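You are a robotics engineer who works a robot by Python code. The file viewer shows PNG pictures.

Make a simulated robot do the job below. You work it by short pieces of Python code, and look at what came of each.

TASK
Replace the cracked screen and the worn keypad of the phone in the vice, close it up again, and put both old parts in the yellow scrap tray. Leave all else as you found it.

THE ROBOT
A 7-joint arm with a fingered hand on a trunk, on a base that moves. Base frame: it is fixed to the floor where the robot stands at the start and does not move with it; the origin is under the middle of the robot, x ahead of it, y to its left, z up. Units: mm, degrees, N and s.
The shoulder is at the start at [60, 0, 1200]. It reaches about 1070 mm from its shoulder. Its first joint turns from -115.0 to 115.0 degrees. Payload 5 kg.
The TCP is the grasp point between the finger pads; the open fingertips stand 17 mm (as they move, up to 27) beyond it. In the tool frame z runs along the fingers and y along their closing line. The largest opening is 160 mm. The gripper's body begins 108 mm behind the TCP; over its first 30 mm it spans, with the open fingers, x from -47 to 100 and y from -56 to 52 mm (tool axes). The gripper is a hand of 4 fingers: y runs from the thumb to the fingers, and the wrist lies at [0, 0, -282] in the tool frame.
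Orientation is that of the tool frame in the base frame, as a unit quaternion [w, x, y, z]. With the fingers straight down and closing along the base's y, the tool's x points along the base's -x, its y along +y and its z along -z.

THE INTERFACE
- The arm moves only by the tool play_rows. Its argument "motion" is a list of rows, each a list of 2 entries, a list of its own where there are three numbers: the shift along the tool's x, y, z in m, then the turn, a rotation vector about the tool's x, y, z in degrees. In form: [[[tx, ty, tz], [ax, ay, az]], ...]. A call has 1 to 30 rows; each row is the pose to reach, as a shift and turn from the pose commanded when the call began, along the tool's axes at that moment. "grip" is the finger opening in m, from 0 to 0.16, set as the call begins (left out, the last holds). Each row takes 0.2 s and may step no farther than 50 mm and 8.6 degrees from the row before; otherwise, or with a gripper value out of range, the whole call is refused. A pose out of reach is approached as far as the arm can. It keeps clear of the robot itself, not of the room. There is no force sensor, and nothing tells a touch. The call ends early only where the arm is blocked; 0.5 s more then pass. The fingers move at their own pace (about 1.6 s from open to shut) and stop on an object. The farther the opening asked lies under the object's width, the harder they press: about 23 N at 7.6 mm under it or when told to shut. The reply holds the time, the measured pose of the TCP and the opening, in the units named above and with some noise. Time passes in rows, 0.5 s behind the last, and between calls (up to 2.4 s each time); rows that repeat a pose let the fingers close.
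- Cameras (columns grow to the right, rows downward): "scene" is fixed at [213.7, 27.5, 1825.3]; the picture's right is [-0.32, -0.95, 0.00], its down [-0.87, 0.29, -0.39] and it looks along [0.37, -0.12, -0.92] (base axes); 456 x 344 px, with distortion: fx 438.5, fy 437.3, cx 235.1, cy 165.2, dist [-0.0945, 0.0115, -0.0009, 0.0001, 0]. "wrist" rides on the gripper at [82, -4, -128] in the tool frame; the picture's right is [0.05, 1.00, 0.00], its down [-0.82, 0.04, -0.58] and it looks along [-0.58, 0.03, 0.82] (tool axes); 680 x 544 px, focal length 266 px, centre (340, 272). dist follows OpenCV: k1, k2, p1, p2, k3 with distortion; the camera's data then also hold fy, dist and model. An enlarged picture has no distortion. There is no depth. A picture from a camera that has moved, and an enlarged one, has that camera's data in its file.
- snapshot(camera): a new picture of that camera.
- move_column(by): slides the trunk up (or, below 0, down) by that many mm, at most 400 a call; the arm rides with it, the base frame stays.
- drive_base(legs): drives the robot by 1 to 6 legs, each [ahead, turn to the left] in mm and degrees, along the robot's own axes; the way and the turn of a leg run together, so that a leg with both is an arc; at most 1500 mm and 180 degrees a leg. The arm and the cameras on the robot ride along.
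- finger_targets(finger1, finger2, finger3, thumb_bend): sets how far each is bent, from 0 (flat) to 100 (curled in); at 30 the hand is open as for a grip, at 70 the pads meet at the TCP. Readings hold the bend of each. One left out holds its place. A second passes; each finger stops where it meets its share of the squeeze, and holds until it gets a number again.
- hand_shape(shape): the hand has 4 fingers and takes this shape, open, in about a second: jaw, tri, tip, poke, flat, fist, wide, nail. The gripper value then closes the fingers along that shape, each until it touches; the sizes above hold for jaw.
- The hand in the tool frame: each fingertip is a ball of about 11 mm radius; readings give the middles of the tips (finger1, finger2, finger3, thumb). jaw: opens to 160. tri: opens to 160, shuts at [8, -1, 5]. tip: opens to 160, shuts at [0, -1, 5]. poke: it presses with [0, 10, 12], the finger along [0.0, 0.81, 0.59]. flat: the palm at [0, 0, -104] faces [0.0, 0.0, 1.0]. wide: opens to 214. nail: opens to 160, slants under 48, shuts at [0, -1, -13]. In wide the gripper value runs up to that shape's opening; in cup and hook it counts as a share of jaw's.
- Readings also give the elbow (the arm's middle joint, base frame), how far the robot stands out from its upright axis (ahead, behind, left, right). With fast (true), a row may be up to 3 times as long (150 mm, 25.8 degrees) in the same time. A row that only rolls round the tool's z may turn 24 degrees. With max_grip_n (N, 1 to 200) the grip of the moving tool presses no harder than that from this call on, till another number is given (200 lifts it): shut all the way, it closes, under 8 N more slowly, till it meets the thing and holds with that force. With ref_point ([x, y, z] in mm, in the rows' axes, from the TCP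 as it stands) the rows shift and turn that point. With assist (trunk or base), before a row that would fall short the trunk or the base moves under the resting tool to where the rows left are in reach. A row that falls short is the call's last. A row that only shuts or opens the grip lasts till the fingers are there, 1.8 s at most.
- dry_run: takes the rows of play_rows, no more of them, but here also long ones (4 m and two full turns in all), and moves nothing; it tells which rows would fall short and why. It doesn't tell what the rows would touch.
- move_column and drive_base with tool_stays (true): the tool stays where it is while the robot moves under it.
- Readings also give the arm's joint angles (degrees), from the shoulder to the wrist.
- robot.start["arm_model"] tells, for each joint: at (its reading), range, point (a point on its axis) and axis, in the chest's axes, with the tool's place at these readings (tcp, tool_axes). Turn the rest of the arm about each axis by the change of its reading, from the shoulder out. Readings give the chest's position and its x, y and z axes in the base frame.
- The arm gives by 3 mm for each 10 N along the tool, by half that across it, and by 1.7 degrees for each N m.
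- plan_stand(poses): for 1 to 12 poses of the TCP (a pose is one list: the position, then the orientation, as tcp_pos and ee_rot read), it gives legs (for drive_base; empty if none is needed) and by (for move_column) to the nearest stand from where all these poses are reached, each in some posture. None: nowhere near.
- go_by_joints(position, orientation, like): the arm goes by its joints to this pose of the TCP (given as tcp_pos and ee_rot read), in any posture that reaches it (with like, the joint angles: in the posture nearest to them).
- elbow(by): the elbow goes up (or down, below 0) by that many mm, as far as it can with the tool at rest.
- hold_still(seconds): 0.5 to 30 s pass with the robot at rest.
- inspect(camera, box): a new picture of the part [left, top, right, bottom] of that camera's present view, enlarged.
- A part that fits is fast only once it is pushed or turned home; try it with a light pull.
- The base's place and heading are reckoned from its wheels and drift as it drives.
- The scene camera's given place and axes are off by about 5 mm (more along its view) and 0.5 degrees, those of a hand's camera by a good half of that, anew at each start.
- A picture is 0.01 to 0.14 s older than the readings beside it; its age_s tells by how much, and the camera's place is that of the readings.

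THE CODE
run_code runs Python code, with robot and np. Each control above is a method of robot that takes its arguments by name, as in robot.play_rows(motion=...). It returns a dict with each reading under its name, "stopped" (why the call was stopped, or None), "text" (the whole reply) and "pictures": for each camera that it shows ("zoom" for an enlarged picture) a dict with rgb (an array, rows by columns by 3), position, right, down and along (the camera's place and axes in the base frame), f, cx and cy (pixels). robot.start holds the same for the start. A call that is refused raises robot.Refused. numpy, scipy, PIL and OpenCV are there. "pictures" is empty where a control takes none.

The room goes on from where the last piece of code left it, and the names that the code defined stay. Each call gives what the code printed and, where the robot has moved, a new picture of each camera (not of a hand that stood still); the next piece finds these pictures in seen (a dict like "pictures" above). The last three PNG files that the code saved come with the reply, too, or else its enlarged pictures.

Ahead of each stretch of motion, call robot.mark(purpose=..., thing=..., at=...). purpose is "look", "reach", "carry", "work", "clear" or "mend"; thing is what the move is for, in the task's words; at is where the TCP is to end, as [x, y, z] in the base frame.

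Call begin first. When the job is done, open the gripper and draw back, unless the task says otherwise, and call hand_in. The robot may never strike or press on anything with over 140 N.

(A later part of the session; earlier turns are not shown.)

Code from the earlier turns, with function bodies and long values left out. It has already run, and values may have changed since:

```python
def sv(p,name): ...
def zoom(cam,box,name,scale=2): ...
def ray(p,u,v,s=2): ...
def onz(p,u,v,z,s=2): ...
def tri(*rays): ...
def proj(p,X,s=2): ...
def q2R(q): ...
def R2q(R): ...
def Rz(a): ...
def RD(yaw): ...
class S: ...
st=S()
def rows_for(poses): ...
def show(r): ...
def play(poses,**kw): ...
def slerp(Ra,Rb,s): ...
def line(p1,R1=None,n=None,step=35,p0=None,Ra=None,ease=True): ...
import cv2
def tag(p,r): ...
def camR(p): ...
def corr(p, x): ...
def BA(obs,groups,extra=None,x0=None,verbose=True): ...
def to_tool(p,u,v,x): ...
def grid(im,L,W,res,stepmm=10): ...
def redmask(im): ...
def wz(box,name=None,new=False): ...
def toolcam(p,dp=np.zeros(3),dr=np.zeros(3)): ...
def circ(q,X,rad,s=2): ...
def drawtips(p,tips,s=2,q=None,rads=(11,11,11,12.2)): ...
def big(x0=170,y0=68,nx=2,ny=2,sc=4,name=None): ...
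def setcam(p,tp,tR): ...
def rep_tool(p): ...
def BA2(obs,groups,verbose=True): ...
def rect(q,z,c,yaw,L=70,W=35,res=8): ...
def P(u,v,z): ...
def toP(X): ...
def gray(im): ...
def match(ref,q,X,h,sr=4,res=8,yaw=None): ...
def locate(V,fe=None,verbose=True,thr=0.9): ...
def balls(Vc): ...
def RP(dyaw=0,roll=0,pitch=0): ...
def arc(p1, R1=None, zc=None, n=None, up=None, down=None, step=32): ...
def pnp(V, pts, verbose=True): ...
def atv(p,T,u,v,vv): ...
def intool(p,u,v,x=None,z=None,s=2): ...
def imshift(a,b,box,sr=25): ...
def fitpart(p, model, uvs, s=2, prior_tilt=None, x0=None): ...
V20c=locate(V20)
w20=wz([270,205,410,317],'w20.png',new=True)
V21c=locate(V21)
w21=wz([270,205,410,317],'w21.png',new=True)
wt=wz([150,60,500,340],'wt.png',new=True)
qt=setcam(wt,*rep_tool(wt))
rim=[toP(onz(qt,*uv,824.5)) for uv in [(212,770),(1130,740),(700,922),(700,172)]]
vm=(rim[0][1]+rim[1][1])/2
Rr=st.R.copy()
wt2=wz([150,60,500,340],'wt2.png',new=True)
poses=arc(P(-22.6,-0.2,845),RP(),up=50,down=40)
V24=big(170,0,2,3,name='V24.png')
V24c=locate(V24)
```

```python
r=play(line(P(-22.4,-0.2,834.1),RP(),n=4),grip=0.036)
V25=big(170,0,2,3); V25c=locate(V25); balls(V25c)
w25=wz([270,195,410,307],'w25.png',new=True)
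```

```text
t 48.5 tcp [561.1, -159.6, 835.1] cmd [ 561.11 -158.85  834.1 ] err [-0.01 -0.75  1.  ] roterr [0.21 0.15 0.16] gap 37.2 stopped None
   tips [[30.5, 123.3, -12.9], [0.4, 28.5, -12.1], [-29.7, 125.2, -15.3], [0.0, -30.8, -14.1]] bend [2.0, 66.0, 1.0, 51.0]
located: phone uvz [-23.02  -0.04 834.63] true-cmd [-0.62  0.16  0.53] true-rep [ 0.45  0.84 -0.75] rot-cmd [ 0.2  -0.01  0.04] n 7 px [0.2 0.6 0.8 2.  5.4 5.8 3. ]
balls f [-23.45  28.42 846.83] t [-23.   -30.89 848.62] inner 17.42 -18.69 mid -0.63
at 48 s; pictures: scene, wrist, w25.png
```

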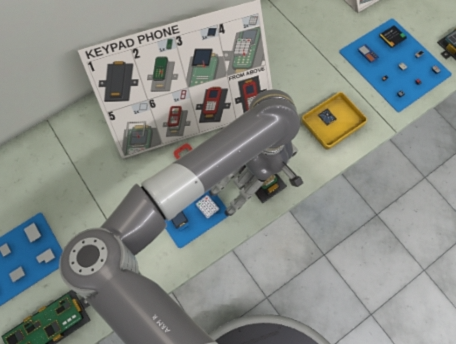

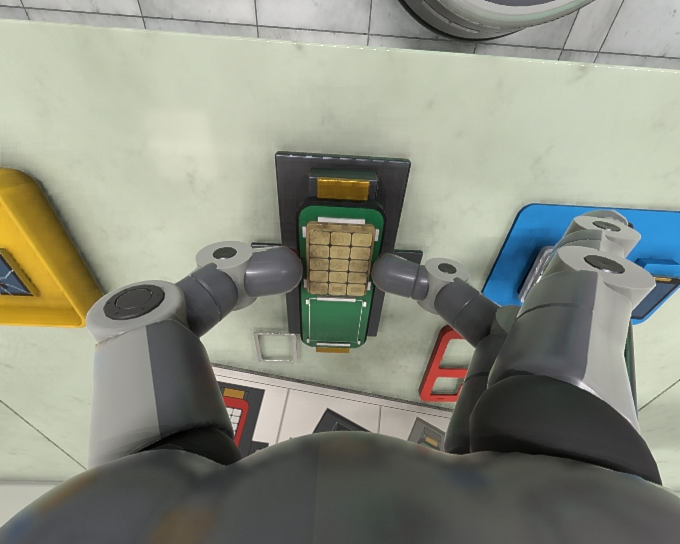

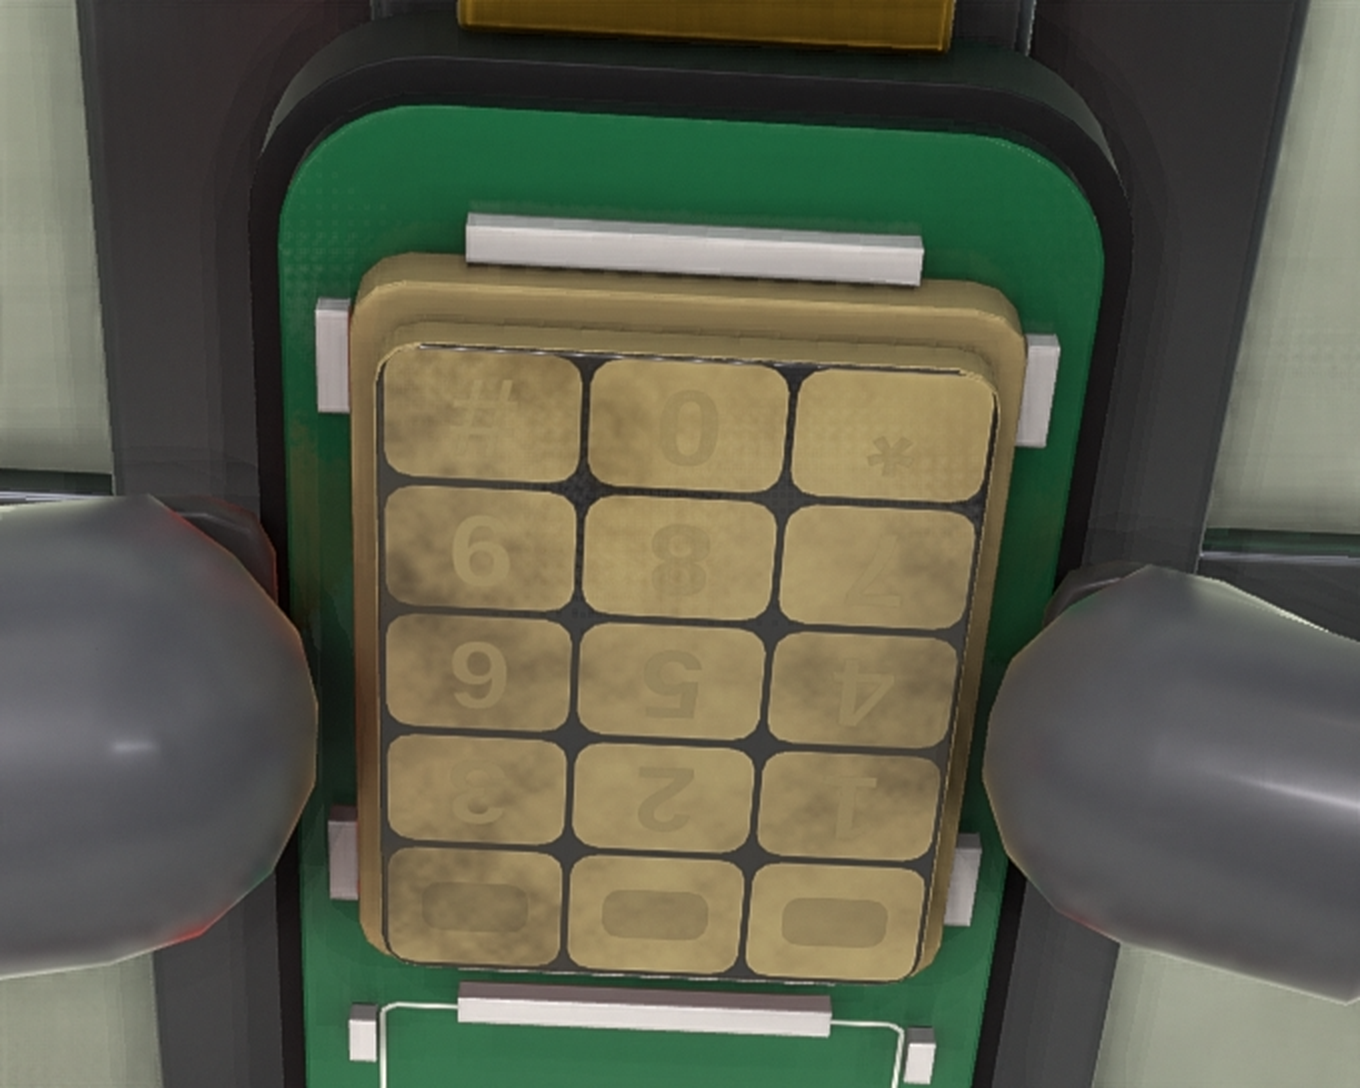

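```python
robot.mark(purpose='work',thing='worn keypad',at=[float(x) for x in P(-22.4,0.6,848)])
r=play([(P(-22.4,0.6,834.1),RP())]*3,grip=0.018,max_grip_n=10)
w26=wz([270,195,410,307],'w26.png',new=True)
r=play([(P(-22.4,0.5,z),RP()) for z in (835.5,837.5,840.5,844,848)])
V27=big(170,0,2,3); V27c=locate(V27); balls(V27c)
w27=wz([270,195,410,307],'w27.png',new=True)
```

```text
t 50.2 tcp [560.3, -158.0, 836.1] cmd [ 560.88 -158.08  834.1 ] err [-0.58  0.08  2.  ] roterr [0.21 0.15 0.05] gap 27.2 stopped None
   tips [[29.1, 107.8, -2.5], [0.1, 24.6, -11.9], [-29.9, 104.0, -0.8], [-0.1, -28.7, -13.8]] bend [16.0, 69.0, 19.0, 53.0]
t 51.6 tcp [560.7, -158.8, 849.2] cmd [ 560.91 -158.18  848.  ] err [-0.21 -0.62  1.2 ] roterr [-0.11 -0.02  0.05] gap 26.9 stopped None
   tips [[30.4, 99.9, 2.2], [0.1, 24.6, -11.9], [-30.0, 95.0, 5.6], [-0.1, -28.7, -13.8]] bend [22.0, 69.0, 27.0, 53.0]
located: phone uvz [-22.9    0.98 848.38] true-cmd [-0.5   0.48  0.38] true-rep [0.02 0.42 0.13] rot-cmd [-0.14  0.09  0.02] n 9 px [0.1 0.7 1.2 0.6 0.1 4.7 4.3 1.6 0.2]
balls f [-22.99  25.61 860.22] t [-22.76 -27.69 862.25] inner 14.61 -15.49 mid -0.44
at 52 s; pictures: scene, wrist, w26.png, w27.png
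```

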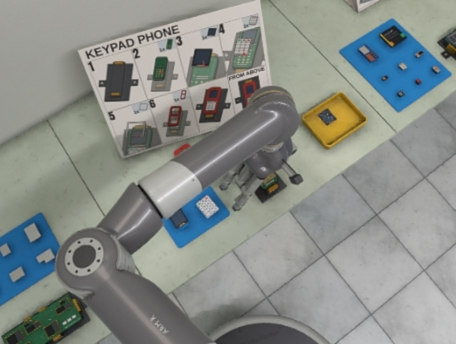

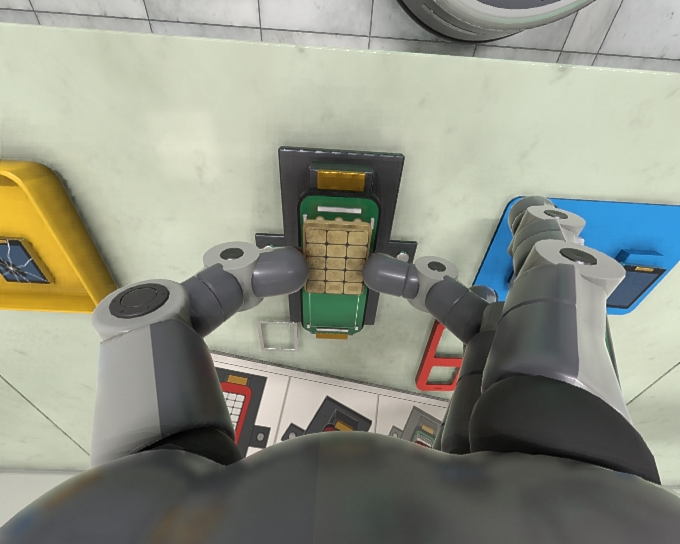

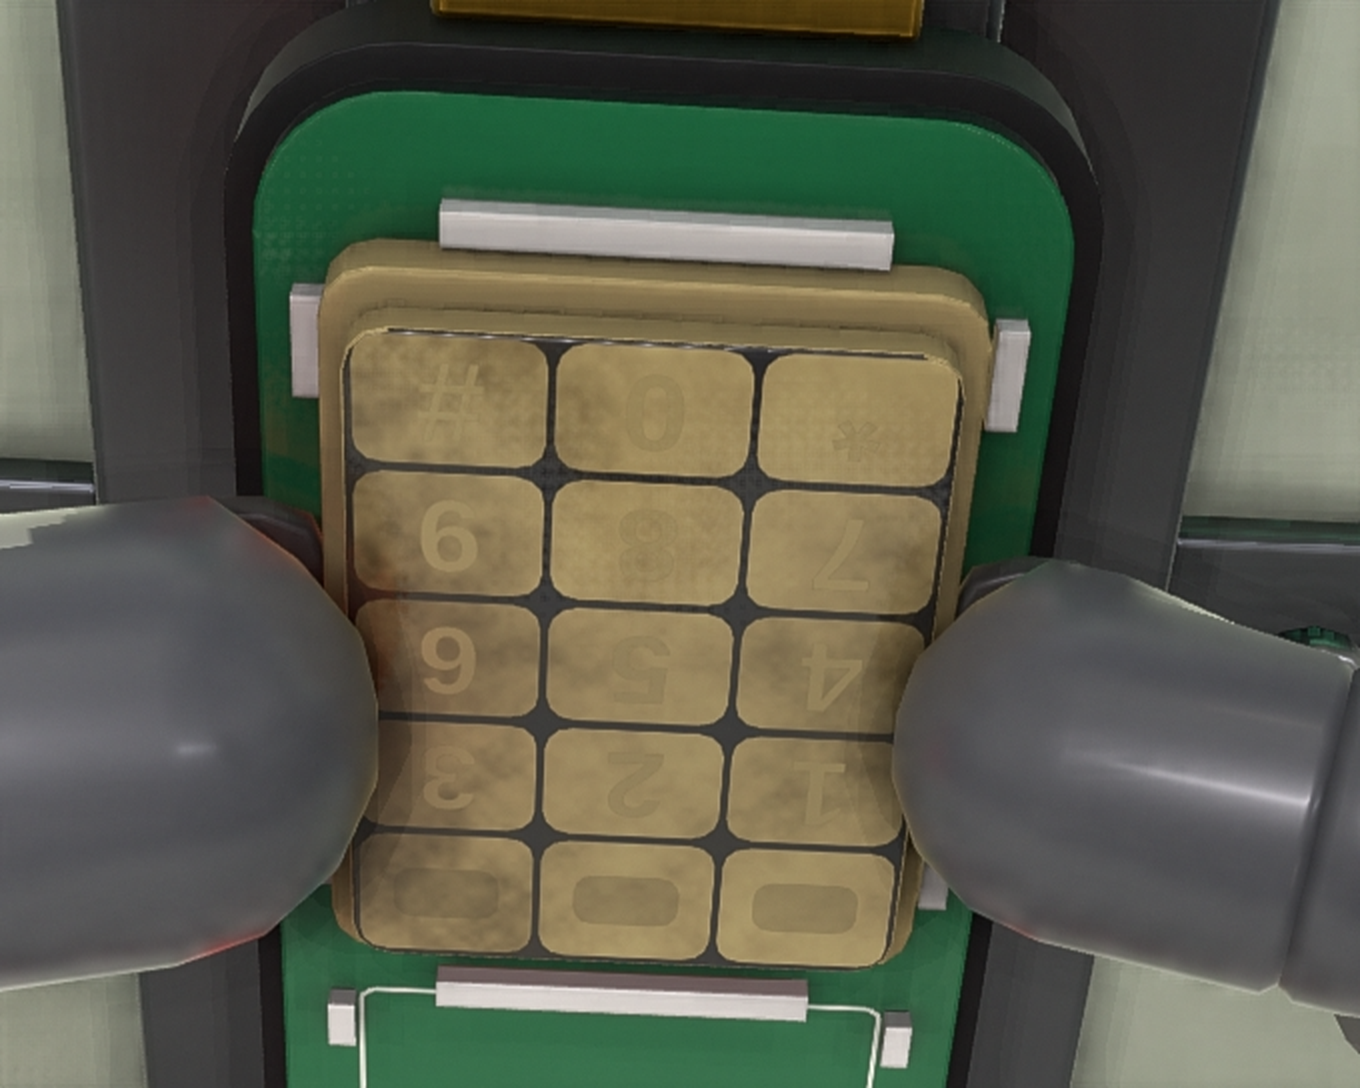

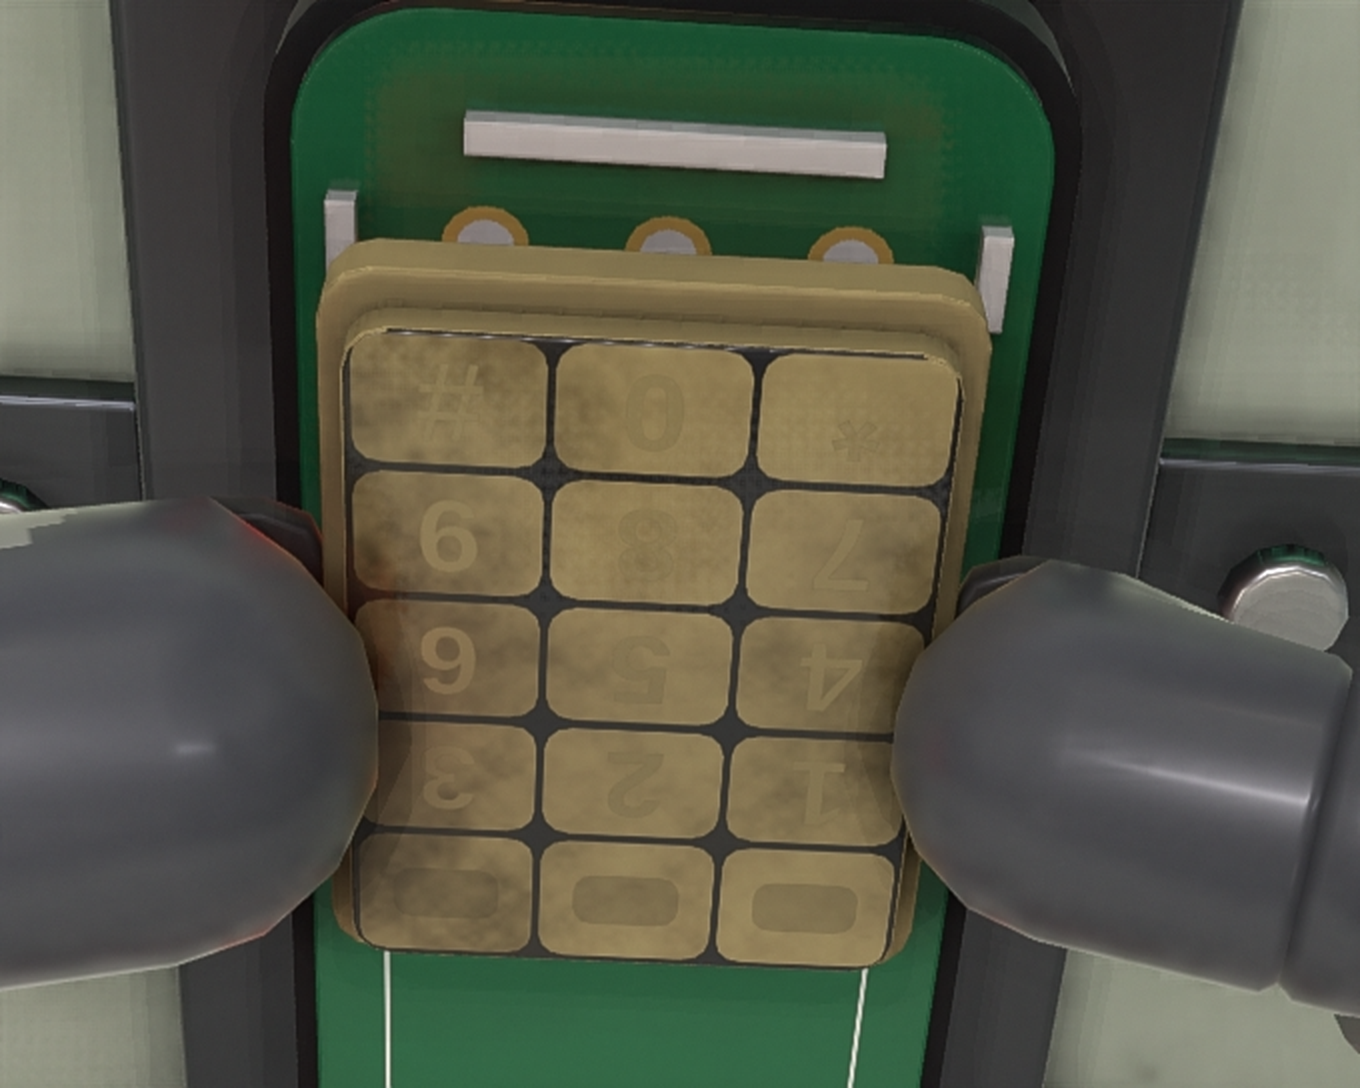

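```python
qt2=setcam(wt2,*rep_tool(wt2)); print('old screen near edge',toP(onz(qt2,615,565,806)),toP(onz(qt2,826,572,806)))
robot.mark(purpose='carry',thing='worn keypad',at=[float(x) for x in P(-23.5,-243.5,810)])
poses=arc(P(-23.5,-243.5,810),RP(0,5),up=40,down=92,n=15)
print([tuple(int(x) for x in toP(p)) for p,R in poses])
r=play(poses)
wt3=wz([150,90,500,370],'wt3.png',new=True)
```

```text
old screen near edge [   1.17 -261.44  806.  ] [   1.51 -227.98  806.  ]
[(-22, 0, 851), (-22, -6, 859), (-22, -20, 866), (-22, -40, 872), (-22, -63, 876), (-22, -89, 878), (-22, -117, 878), (-23, -146, 876), (-23, -173, 871), (-23, -198, 863), (-23, -219, 851), (-23, -234, 837), (-23, -241, 823), (-23, -243, 813), (-23, -243, 809)]
t 54.9 tcp [629.4, -393.6, 809.9] cmd [ 630.17 -392.14  810.  ] err [-0.77 -1.46 -0.1 ] roterr [-0.24 -0.08  0.17] gap 26.9 stopped None
   tips [[30.4, 99.9, 2.2], [0.1, 24.6, -11.9], [-30.0, 95.0, 5.6], [-0.1, -28.7, -13.8]] bend [22.0, 69.0, 27.0, 53.0]
at 55 s; pictures: scene, wrist, wt3.png
```

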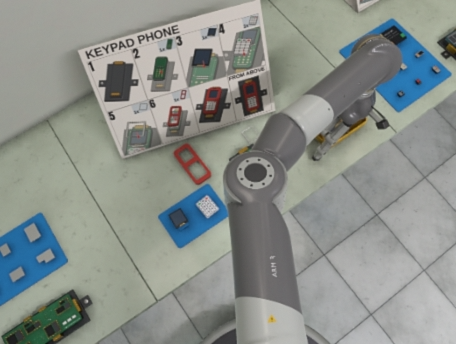

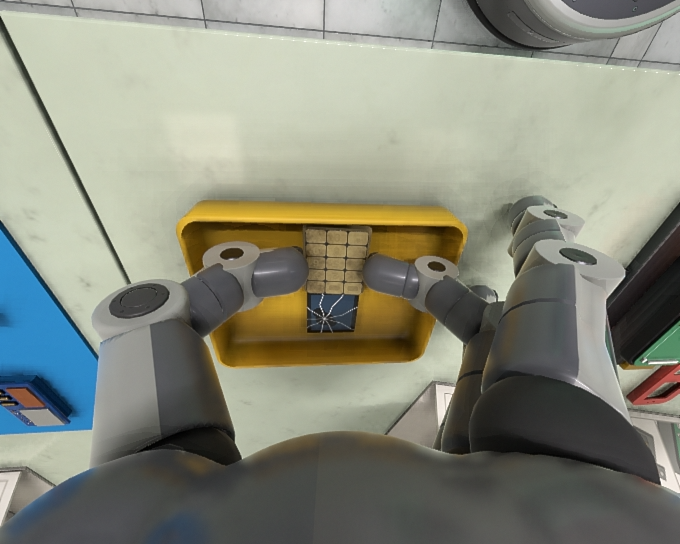

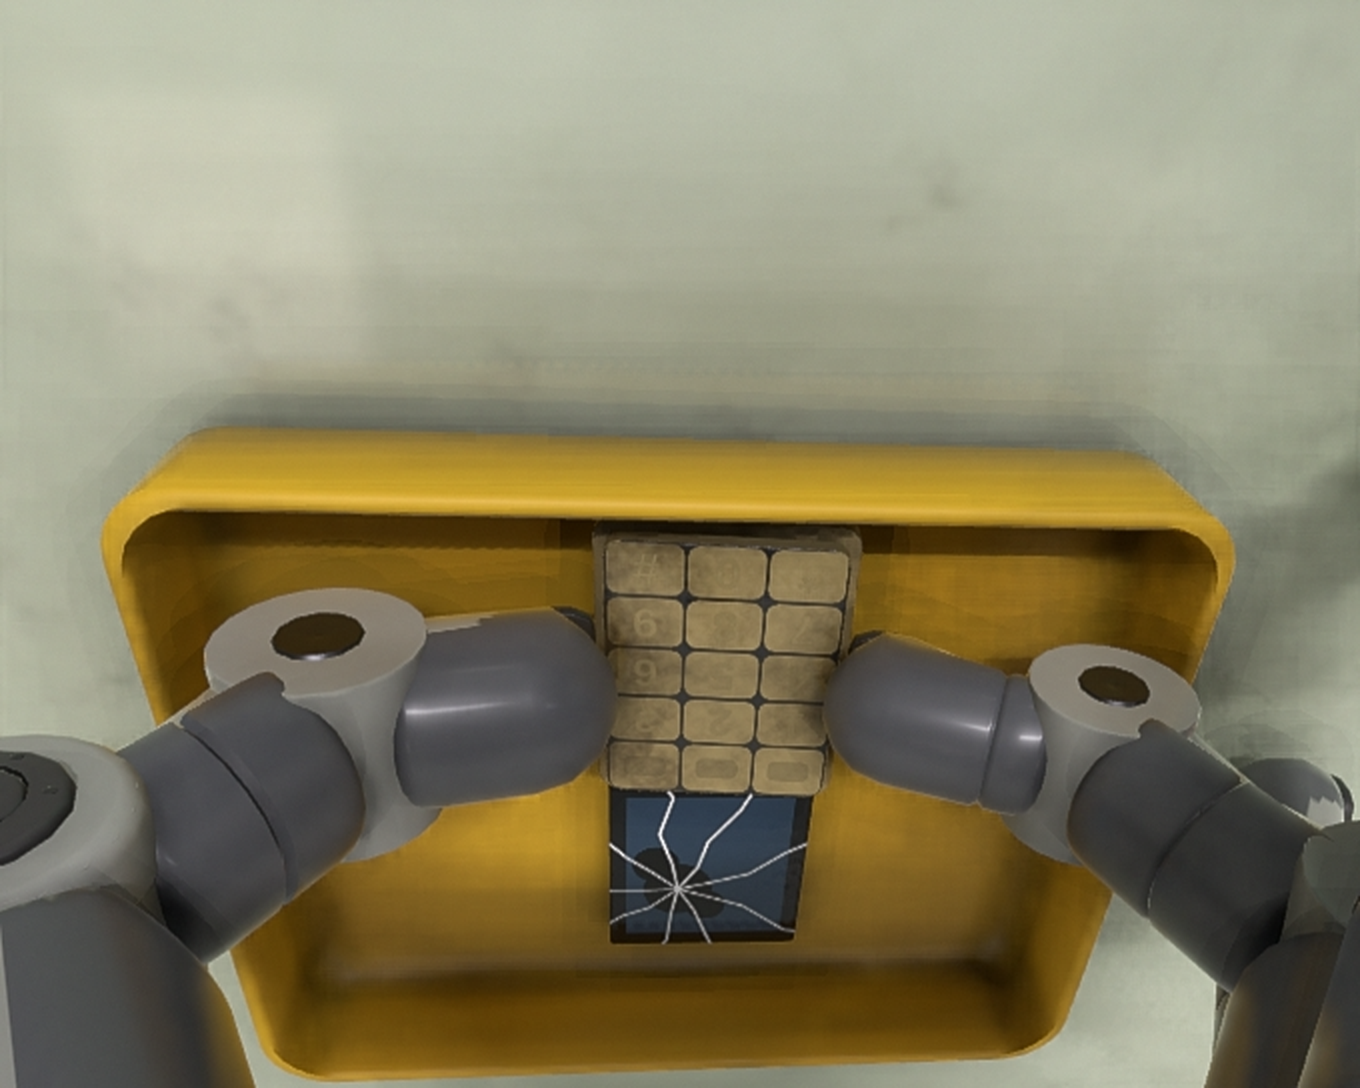

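```python
robot.mark(purpose='clear',thing='worn keypad',at=[float(x) for x in P(-23.5,-243.5,836)])
Rr=st.R.copy()
r=play([(P(-23.5,-243.5,z),Rr) for z in (810,810.5,814,823,836)],grip=0.036)
wt4=wz([150,90,500,370],'wt4.png',new=True)
poses=arc(P(12.5,226.5,826),RP(-3.0),up=60,down=65,step=42)
print([tuple(int(x) for x in toP(p)) for p,R in poses])
print(robot.dry_run(motion=rows_for(poses+[(P(12.5,226.5,810),RP(-3.0))]))['text'])
```

```text
t 57.0 tcp [630.6, -394.0, 835.3] cmd [ 630.17 -392.14  836.  ] err [ 0.43 -1.86 -0.7 ] roterr [-0.35 -0.1   0.18] gap 35.8 stopped None
   tips [[30.1, 121.8, -11.4], [0.1, 27.7, -12.0], [-30.0, 123.9, -14.0], [-0.2, -31.0, -13.9]] bend [3.0, 66.0, 1.0, 50.0]
[(-23, -242, 840), (-22, -234, 849), (-21, -216, 858), (-19, -191, 864), (-17, -161, 870), (-14, -126, 874), (-11, -88, 876), (-8, -48, 877), (-5, -7, 877), (-2, 33, 876), (0, 73, 873), (3, 111, 869), (6, 146, 864), (8, 176, 858), (10, 201, 849), (11, 218, 840), (12, 225, 830), (12, 226, 825)]
would fall short: row 19 (row 19: the arm would meet the robot's body; short by 16.0 mm and 0.0 degrees; another posture of the arm reaches the last pose; with assist the robot looks for a place from which the rows are in reach)
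fingertips at the last pose, as now bent (base frame): [[471.0, 179.0, 822.0], [522.0, 95.0, 822.0], [529.0, 196.0, 824.0], [536.0, 38.0, 824.0]]
at 57 s; pictures: scene, wrist, wt4.png
```

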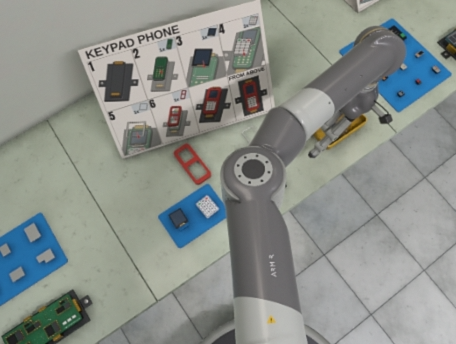

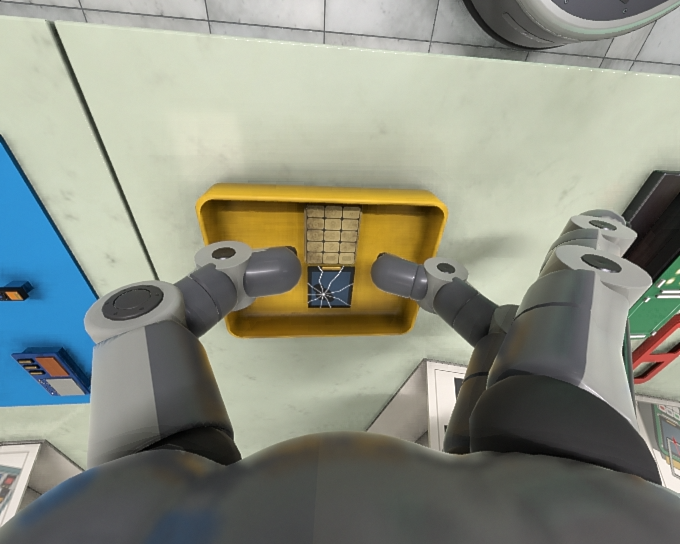

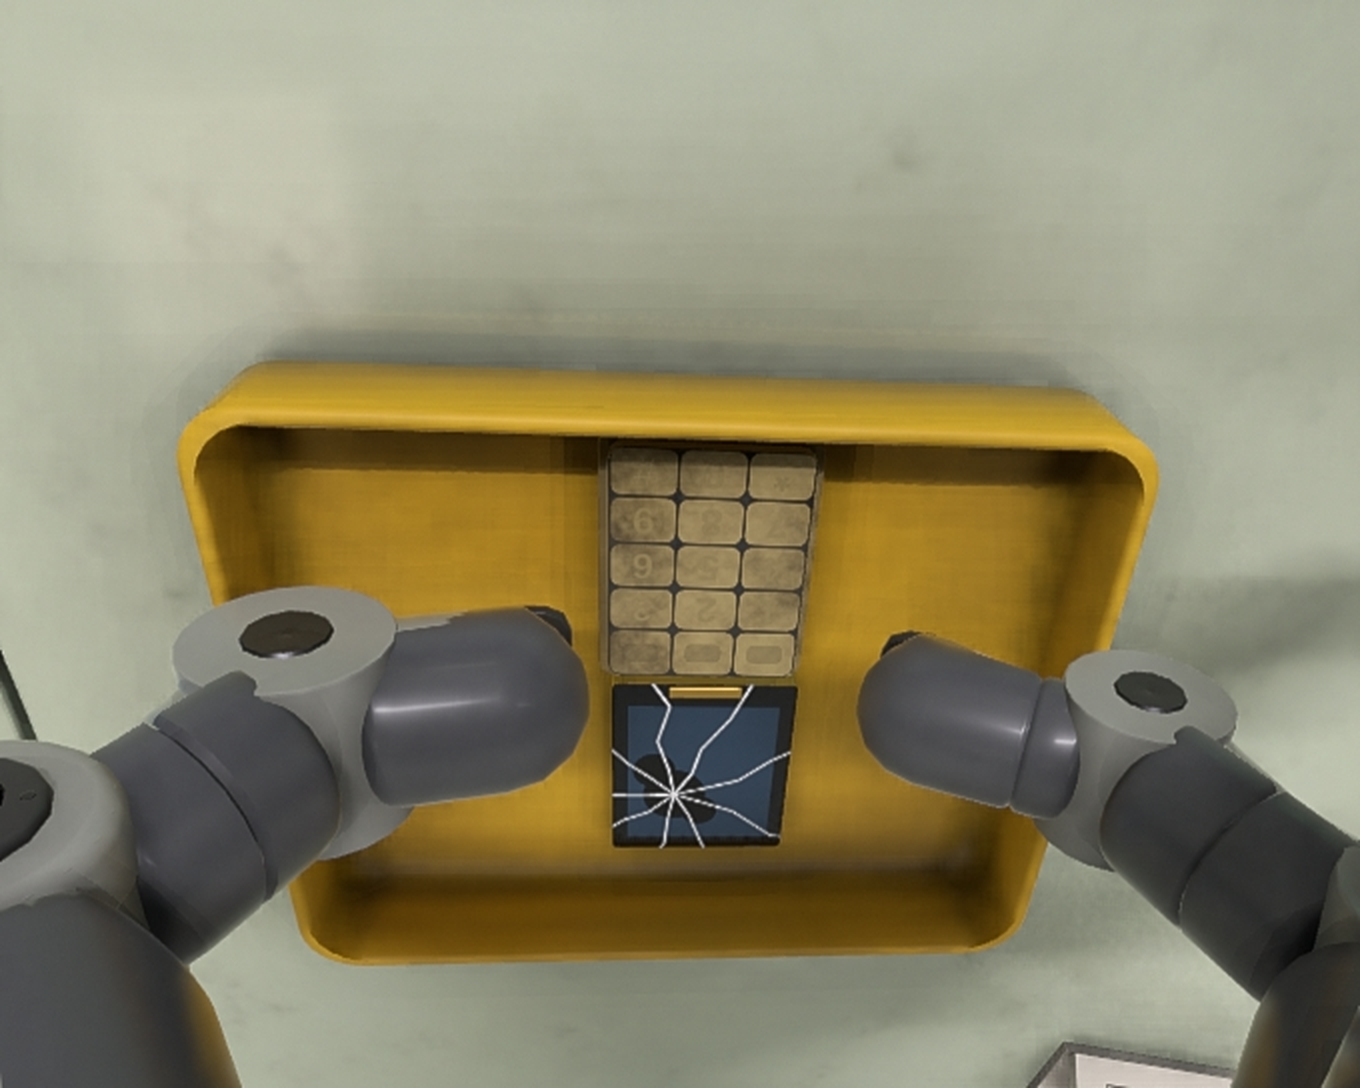

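```python
print(st.last['joint angles'],st.last['elbow'])
for dz in (20,50,90):
    ps=[(p+[0,0,dz],R) for p,R in poses+[(P(12.5,226.5,808),RP(-3.0)),(P(12.5,226.5,860),RP(-3.0)),(P(27,0,860),RP()),(P(27,0,832),RP()),(P(27,0,860),RP()),(P(-4,153,860),RP(5)),(P(-4,153,808),RP(5))]]
    print(dz,robot.dry_run(motion=rows_for(ps))['text'].split('\n')[0])
print(robot.plan_stand(poses=[[*map(float,P(12.5,226.5,808)),*R2q(RP(-3))],[*map(float,P(-4,153,808)),*R2q(RP(5))]])['text'])
```

```text
[5.5, 97.7, -89.2, 59.5, 61.5, 109.7, 152.3] [438.2, -76.6, 1153.1]
20 every row is in reach
50 every row is in reach
90 every row is in reach
legs: []
by: 0.0
at 57 s; pictures: scene, wrist
```

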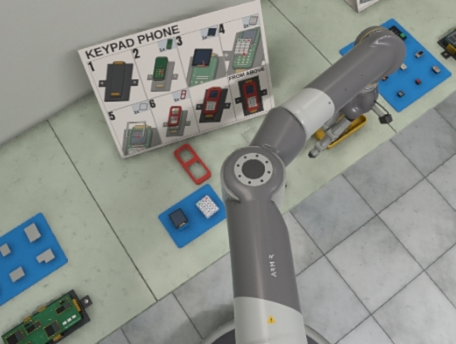

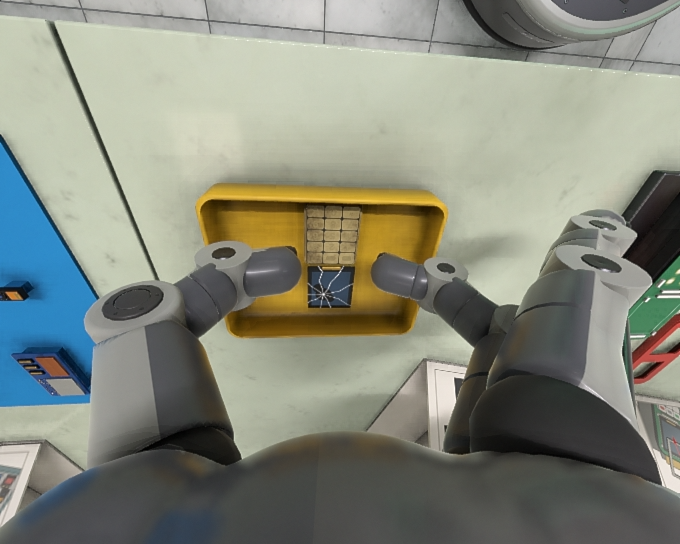

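```python
robot.mark(purpose='reach',thing='new screen',at=[float(x) for x in P(12.5,226.5,811.5)])
poses=arc(P(12.5,226.5,882),RP(-3.0),up=60,down=0,step=42)
print([tuple(int(x) for x in toP(p)) for p,R in poses])
r=play(poses)
V28=big(0,0,4,3,name='V28.png')
r=robot.move_column(by=-55); st.p=st.p+[0,0,-55]; st.last=r; show(r); print(r['joint angles'],r['elbow'],r['chest position'])
V29=big(170,68,2,2)
w29=wz([270,185,410,297],'w29.png',new=True)
```

```text
[(-23, -242, 840), (-22, -234, 849), (-21, -217, 857), (-19, -193, 864), (-17, -163, 869), (-14, -129, 873), (-11, -93, 877), (-8, -54, 879), (-5, -14, 881), (-2, 25, 882), (0, 64, 883), (2, 101, 883), (5, 135, 883), (7, 165, 883), (9, 190, 882), (11, 209, 882), (12, 222, 882), (12, 226, 881)]
t 60.9 tcp [529.0, 67.0, 879.3] cmd [529.19  68.29 882.  ] err [-0.19 -1.29 -2.7 ] roterr [-0.21 -0.14  0.14] gap 35.9 stopped None
   tips [[30.1, 121.8, -11.4], [0.1, 27.7, -12.0], [-30.0, 123.9, -14.0], [-0.2, -31.0, -13.9]] bend [3.0, 66.0, 1.0, 51.0]
t 62.2 tcp [529.5, 66.9, 825.6] cmd [529.19  68.29 827.  ] err [ 0.31 -1.39 -1.4 ] roterr [-0.11 -0.01  0.14] gap 35.9 stopped None
   tips [[30.1, 121.8, -11.4], [0.1, 27.7, -12.0], [-30.0, 123.9, -14.0], [-0.2, -31.0, -13.9]] bend [3.0, 66.0, 1.0, 51.0]
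[-67.5, 100.7, -90.4, 116.7, 60.2, 116.9, 168.1] [239.9, 337.0, 1079.1] [0.0, 0.3, 1150.1]
at 62 s; pictures: scene, wrist, w29.png
```

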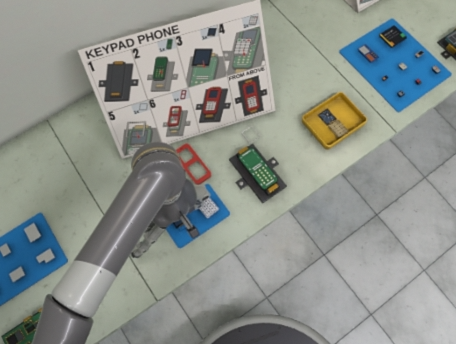

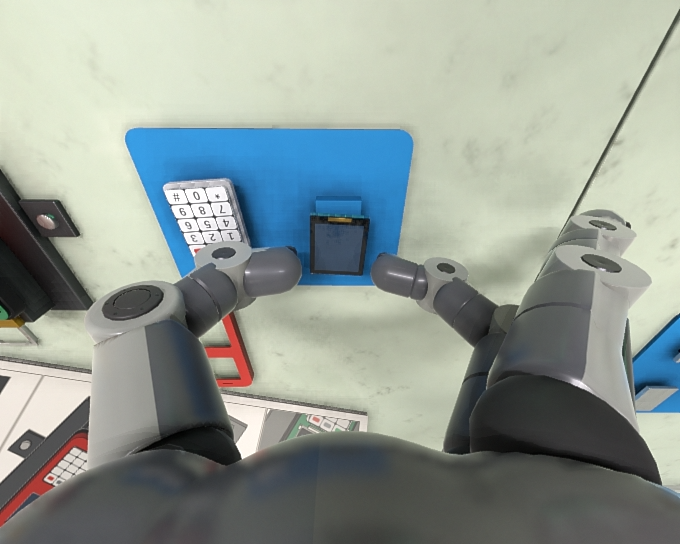

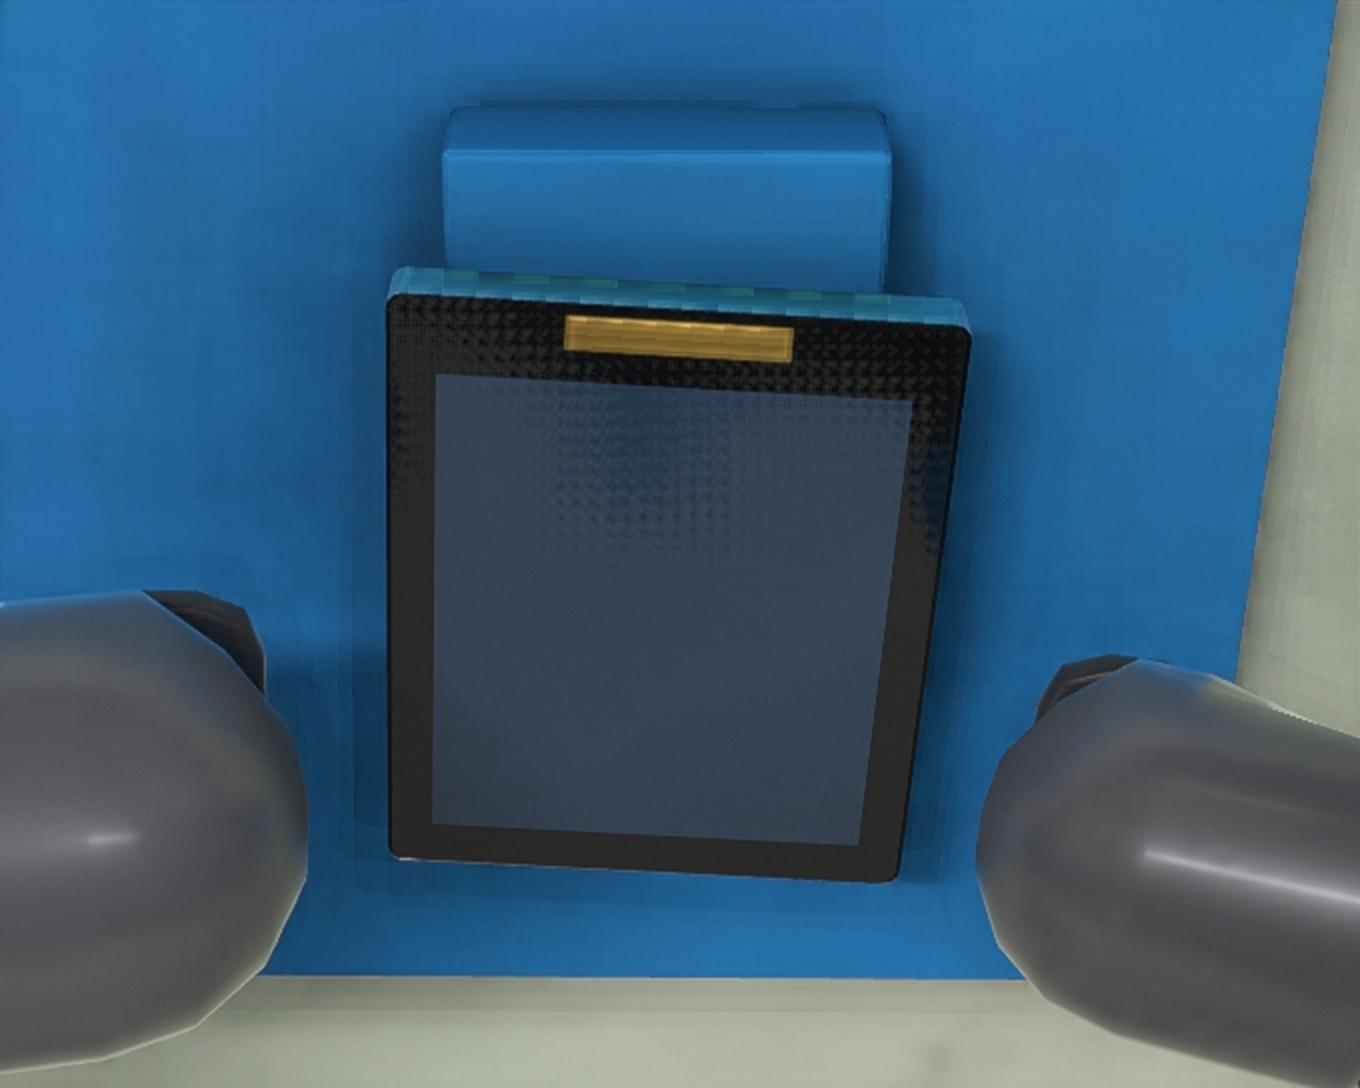

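```python
q20=setcam(w20,V20c['tp'],V20c['tR']); q21=setcam(w21,V21c['tp'],V21c['tR'])
A20=np.array([toP(onz(q20,*uv,837.7)) for uv in [(416,257),(922,281),(869,738),(419,721)]])
A21=np.array([toP(onz(q21,*uv,837.7)) for uv in [(399,327),(919,352),(866,813),(402,797)]])
print(A20,A21)
O20=np.array([toP(onz(q20,*uv,837.7)) for uv in [(364,171),(982,201),(908,779),(373,756)]]); print(O20,O20.mean(0))
Am=(A20+A21)/2; hw=np.abs(Am[:,1]-Am[:,1].mean()).mean(); u0=Am[:2,0].mean(); u1=Am[2:,0].mean()
SC=np.array([O20[:,0].mean(),Am[:,1].mean()]); print('screen centre',SC,'active',hw,u0-SC[0],u1-SC[0])
SMOD=[(u0-SC[0],-hw,0),(u0-SC[0],hw,0),(u1-SC[0],hw,0),(u1-SC[0],-hw,0)]
def corners(p,uvs,s=2,win=7):
    g=gray(p['rgb']); c=(np.array(uvs,np.float32)/s-0.5).reshape(-1,1,2).copy()
    cv2.cornerSubPix(g,c,(win,win),(-1,-1),(3,50,0.001)); return (c.reshape(-1,2)+0.5)*s
fitpart(w21,SMOD,[(399,327),(919,352),(866,813),(402,797)],prior_tilt=0.4)
c29=[(436,374),(912,401),(858,846),(433,823)]; print(corners(w29,c29))
cs,Rs=fitpart(w29,SMOD,c29,prior_tilt=0.4)
print('nails',intool(w29,265,680,z=0.3),intool(w29,1036,715,z=0.3))
se=zoom('scene',[220,135,296,205],'se.png')
```

```text
[[ 12.07 -14.11 837.7 ]
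 [ 12.03  14.18 837.7 ]
 [ 44.24  14.37 837.7 ]
 [ 44.41 -14.02 837.7 ]] [[ 12.11 -14.09 837.7 ]
 [ 12.12  14.08 837.7 ]
 [ 44.28  14.33 837.7 ]
 [ 44.53 -14.14 837.7 ]]
[[  7.03 -16.92 837.7 ]
 [  6.98  16.93 837.7 ]
 [ 47.39  17.18 837.7 ]
 [ 47.35 -16.95 837.7 ]] [ 27.18   0.06 837.7 ]
screen centre [27.18  0.07] active 14.16343134385704 -15.103349062703872 17.180526160860246
part centre(tool) [-0.79 -1.11 -3.88] roll,pitch,yaw [-0.13 -0.04  0.19] sd [0.21 0.04 0.33 0.28 0.27 0.14] res 1.4776081273421369
[[435.87 374.3 ]
 [912.2  398.85]
 [857.94 845.66]
 [432.43 823.51]]
part centre(tool) [ 0.02 -0.48 12.78] roll,pitch,yaw [ 0.17 -0.21 -0.3 ] sd [0.22 0.05 0.39 0.31 0.3  0.15] res 0.957485331551311
nails [  1.23 -23.51   0.3 ] [ 1.31 21.6   0.3 ]
at 62 s; pictures: se.png
```

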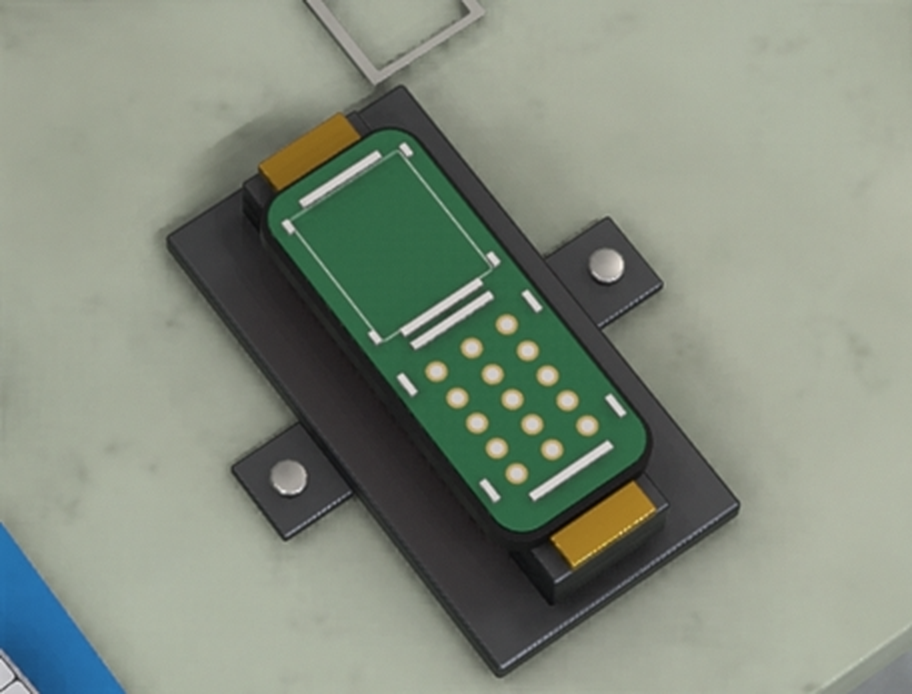

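```python
r=play(line(st.p+st.R@np.array([0.0,0.4,15.8]),RP(-3.35),n=4),grip=0.031)
w30=wz([270,205,410,317],'w30.png',new=True)
def predict(p,model,c,Rm,s=2): return proj(setcam(p,np.zeros(3),np.eye(3)),np.array(model)@Rm.T+c,s)
```

```text
t 63.2 tcp [530.3, 67.5, 809.8] cmd [529.1   68.68 811.2 ] err [ 1.2  -1.18 -1.4 ] roterr [-0.24  0.09  0.04] gap 30.8 stopped None
   tips [[30.0, 125.9, -15.0], [-0.3, 26.0, -12.1], [-30.0, 123.9, -14.0], [0.2, -28.2, -14.1]] bend [1.0, 68.0, 1.0, 52.0]
at 63 s; pictures: scene, wrist, w30.png
```

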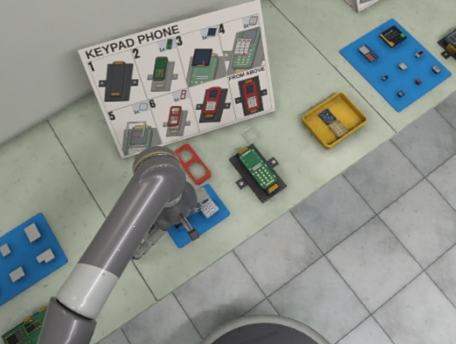

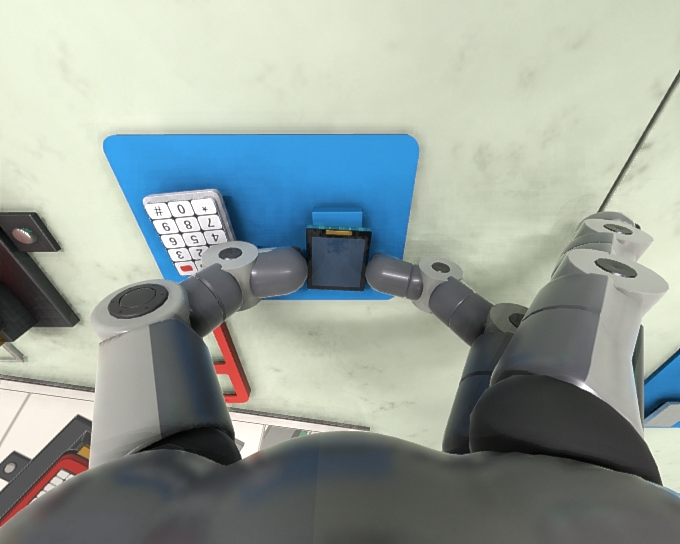

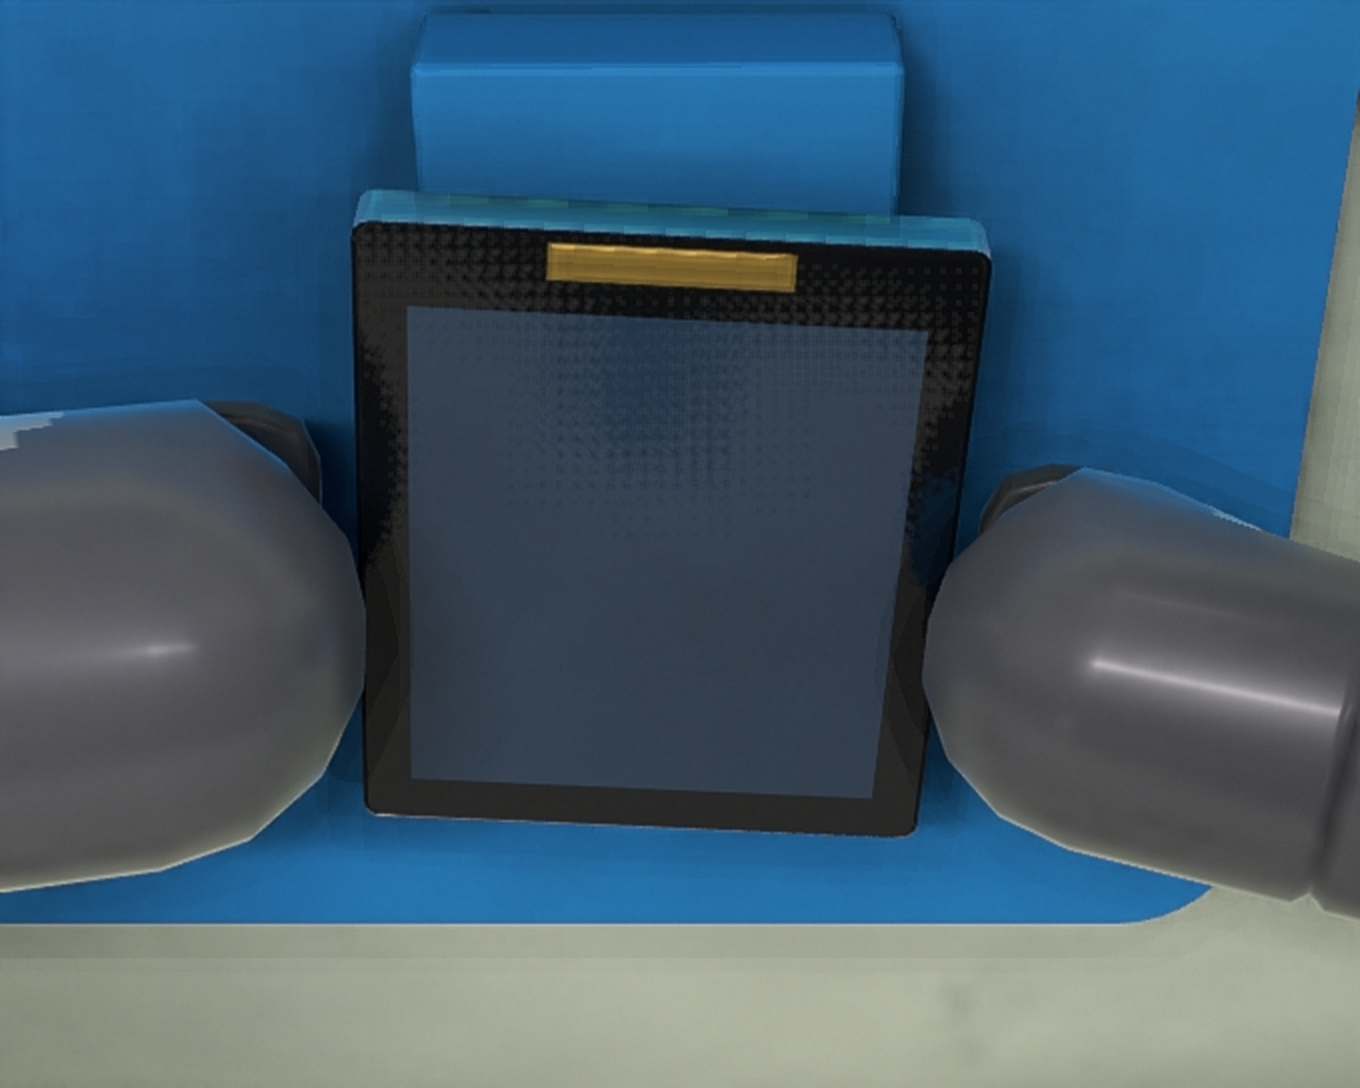

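```python
cs,Rs=fitpart(w30,SMOD,[(407,306),(929,332),(871,798),(411,778)],prior_tilt=0.4)
assert -4.0<cs[2]<-2.3
r=play([(st.p+st.R@np.array([0,0.4,0]),st.R)]*3,grip=0.016,max_grip_n=8)
w31=wz([270,205,410,317],'w31.png',new=True)
robot.mark(purpose='carry',thing='new screen',at=[float(x) for x in P(27.2,0,835)])
r=play([(st.p+[0,0,dz],st.R) for dz in (1.5,5,11,18)])
w32=wz([270,205,410,317],'w32.png',new=True)
```

```text
part centre(tool) [ 0.14 -0.7  -3.28] roll,pitch,yaw [ 0.08 -0.12  0.07] sd [0.21 0.04 0.33 0.28 0.27 0.14] res 0.6620718297109534
t 65.3 tcp [529.9, 68.6, 809.7] cmd [529.01  69.07 811.2 ] err [ 0.89 -0.47 -1.5 ] roterr [-0.13  0.1   0.04] gap 25.8 stopped None
   tips [[29.1, 106.4, -1.2], [-0.8, 22.9, -11.6], [-30.1, 104.6, -0.6], [-0.4, -25.8, -13.4]] bend [18.0, 70.0, 18.0, 53.0]
t 66.6 tcp [529.1, 66.6, 827.9] cmd [529.01  69.07 829.2 ] err [ 0.09 -2.47 -1.3 ] roterr [-0.01  0.11  0.04] gap 24.9 stopped None
   tips [[29.1, 94.5, 4.1], [-0.8, 22.9, -11.6], [-29.8, 96.3, 3.9], [-0.4, -25.8, -13.4]] bend [27.0, 70.0, 26.0, 53.0]
at 67 s; pictures: scene, wrist, w31.png, w32.png
```

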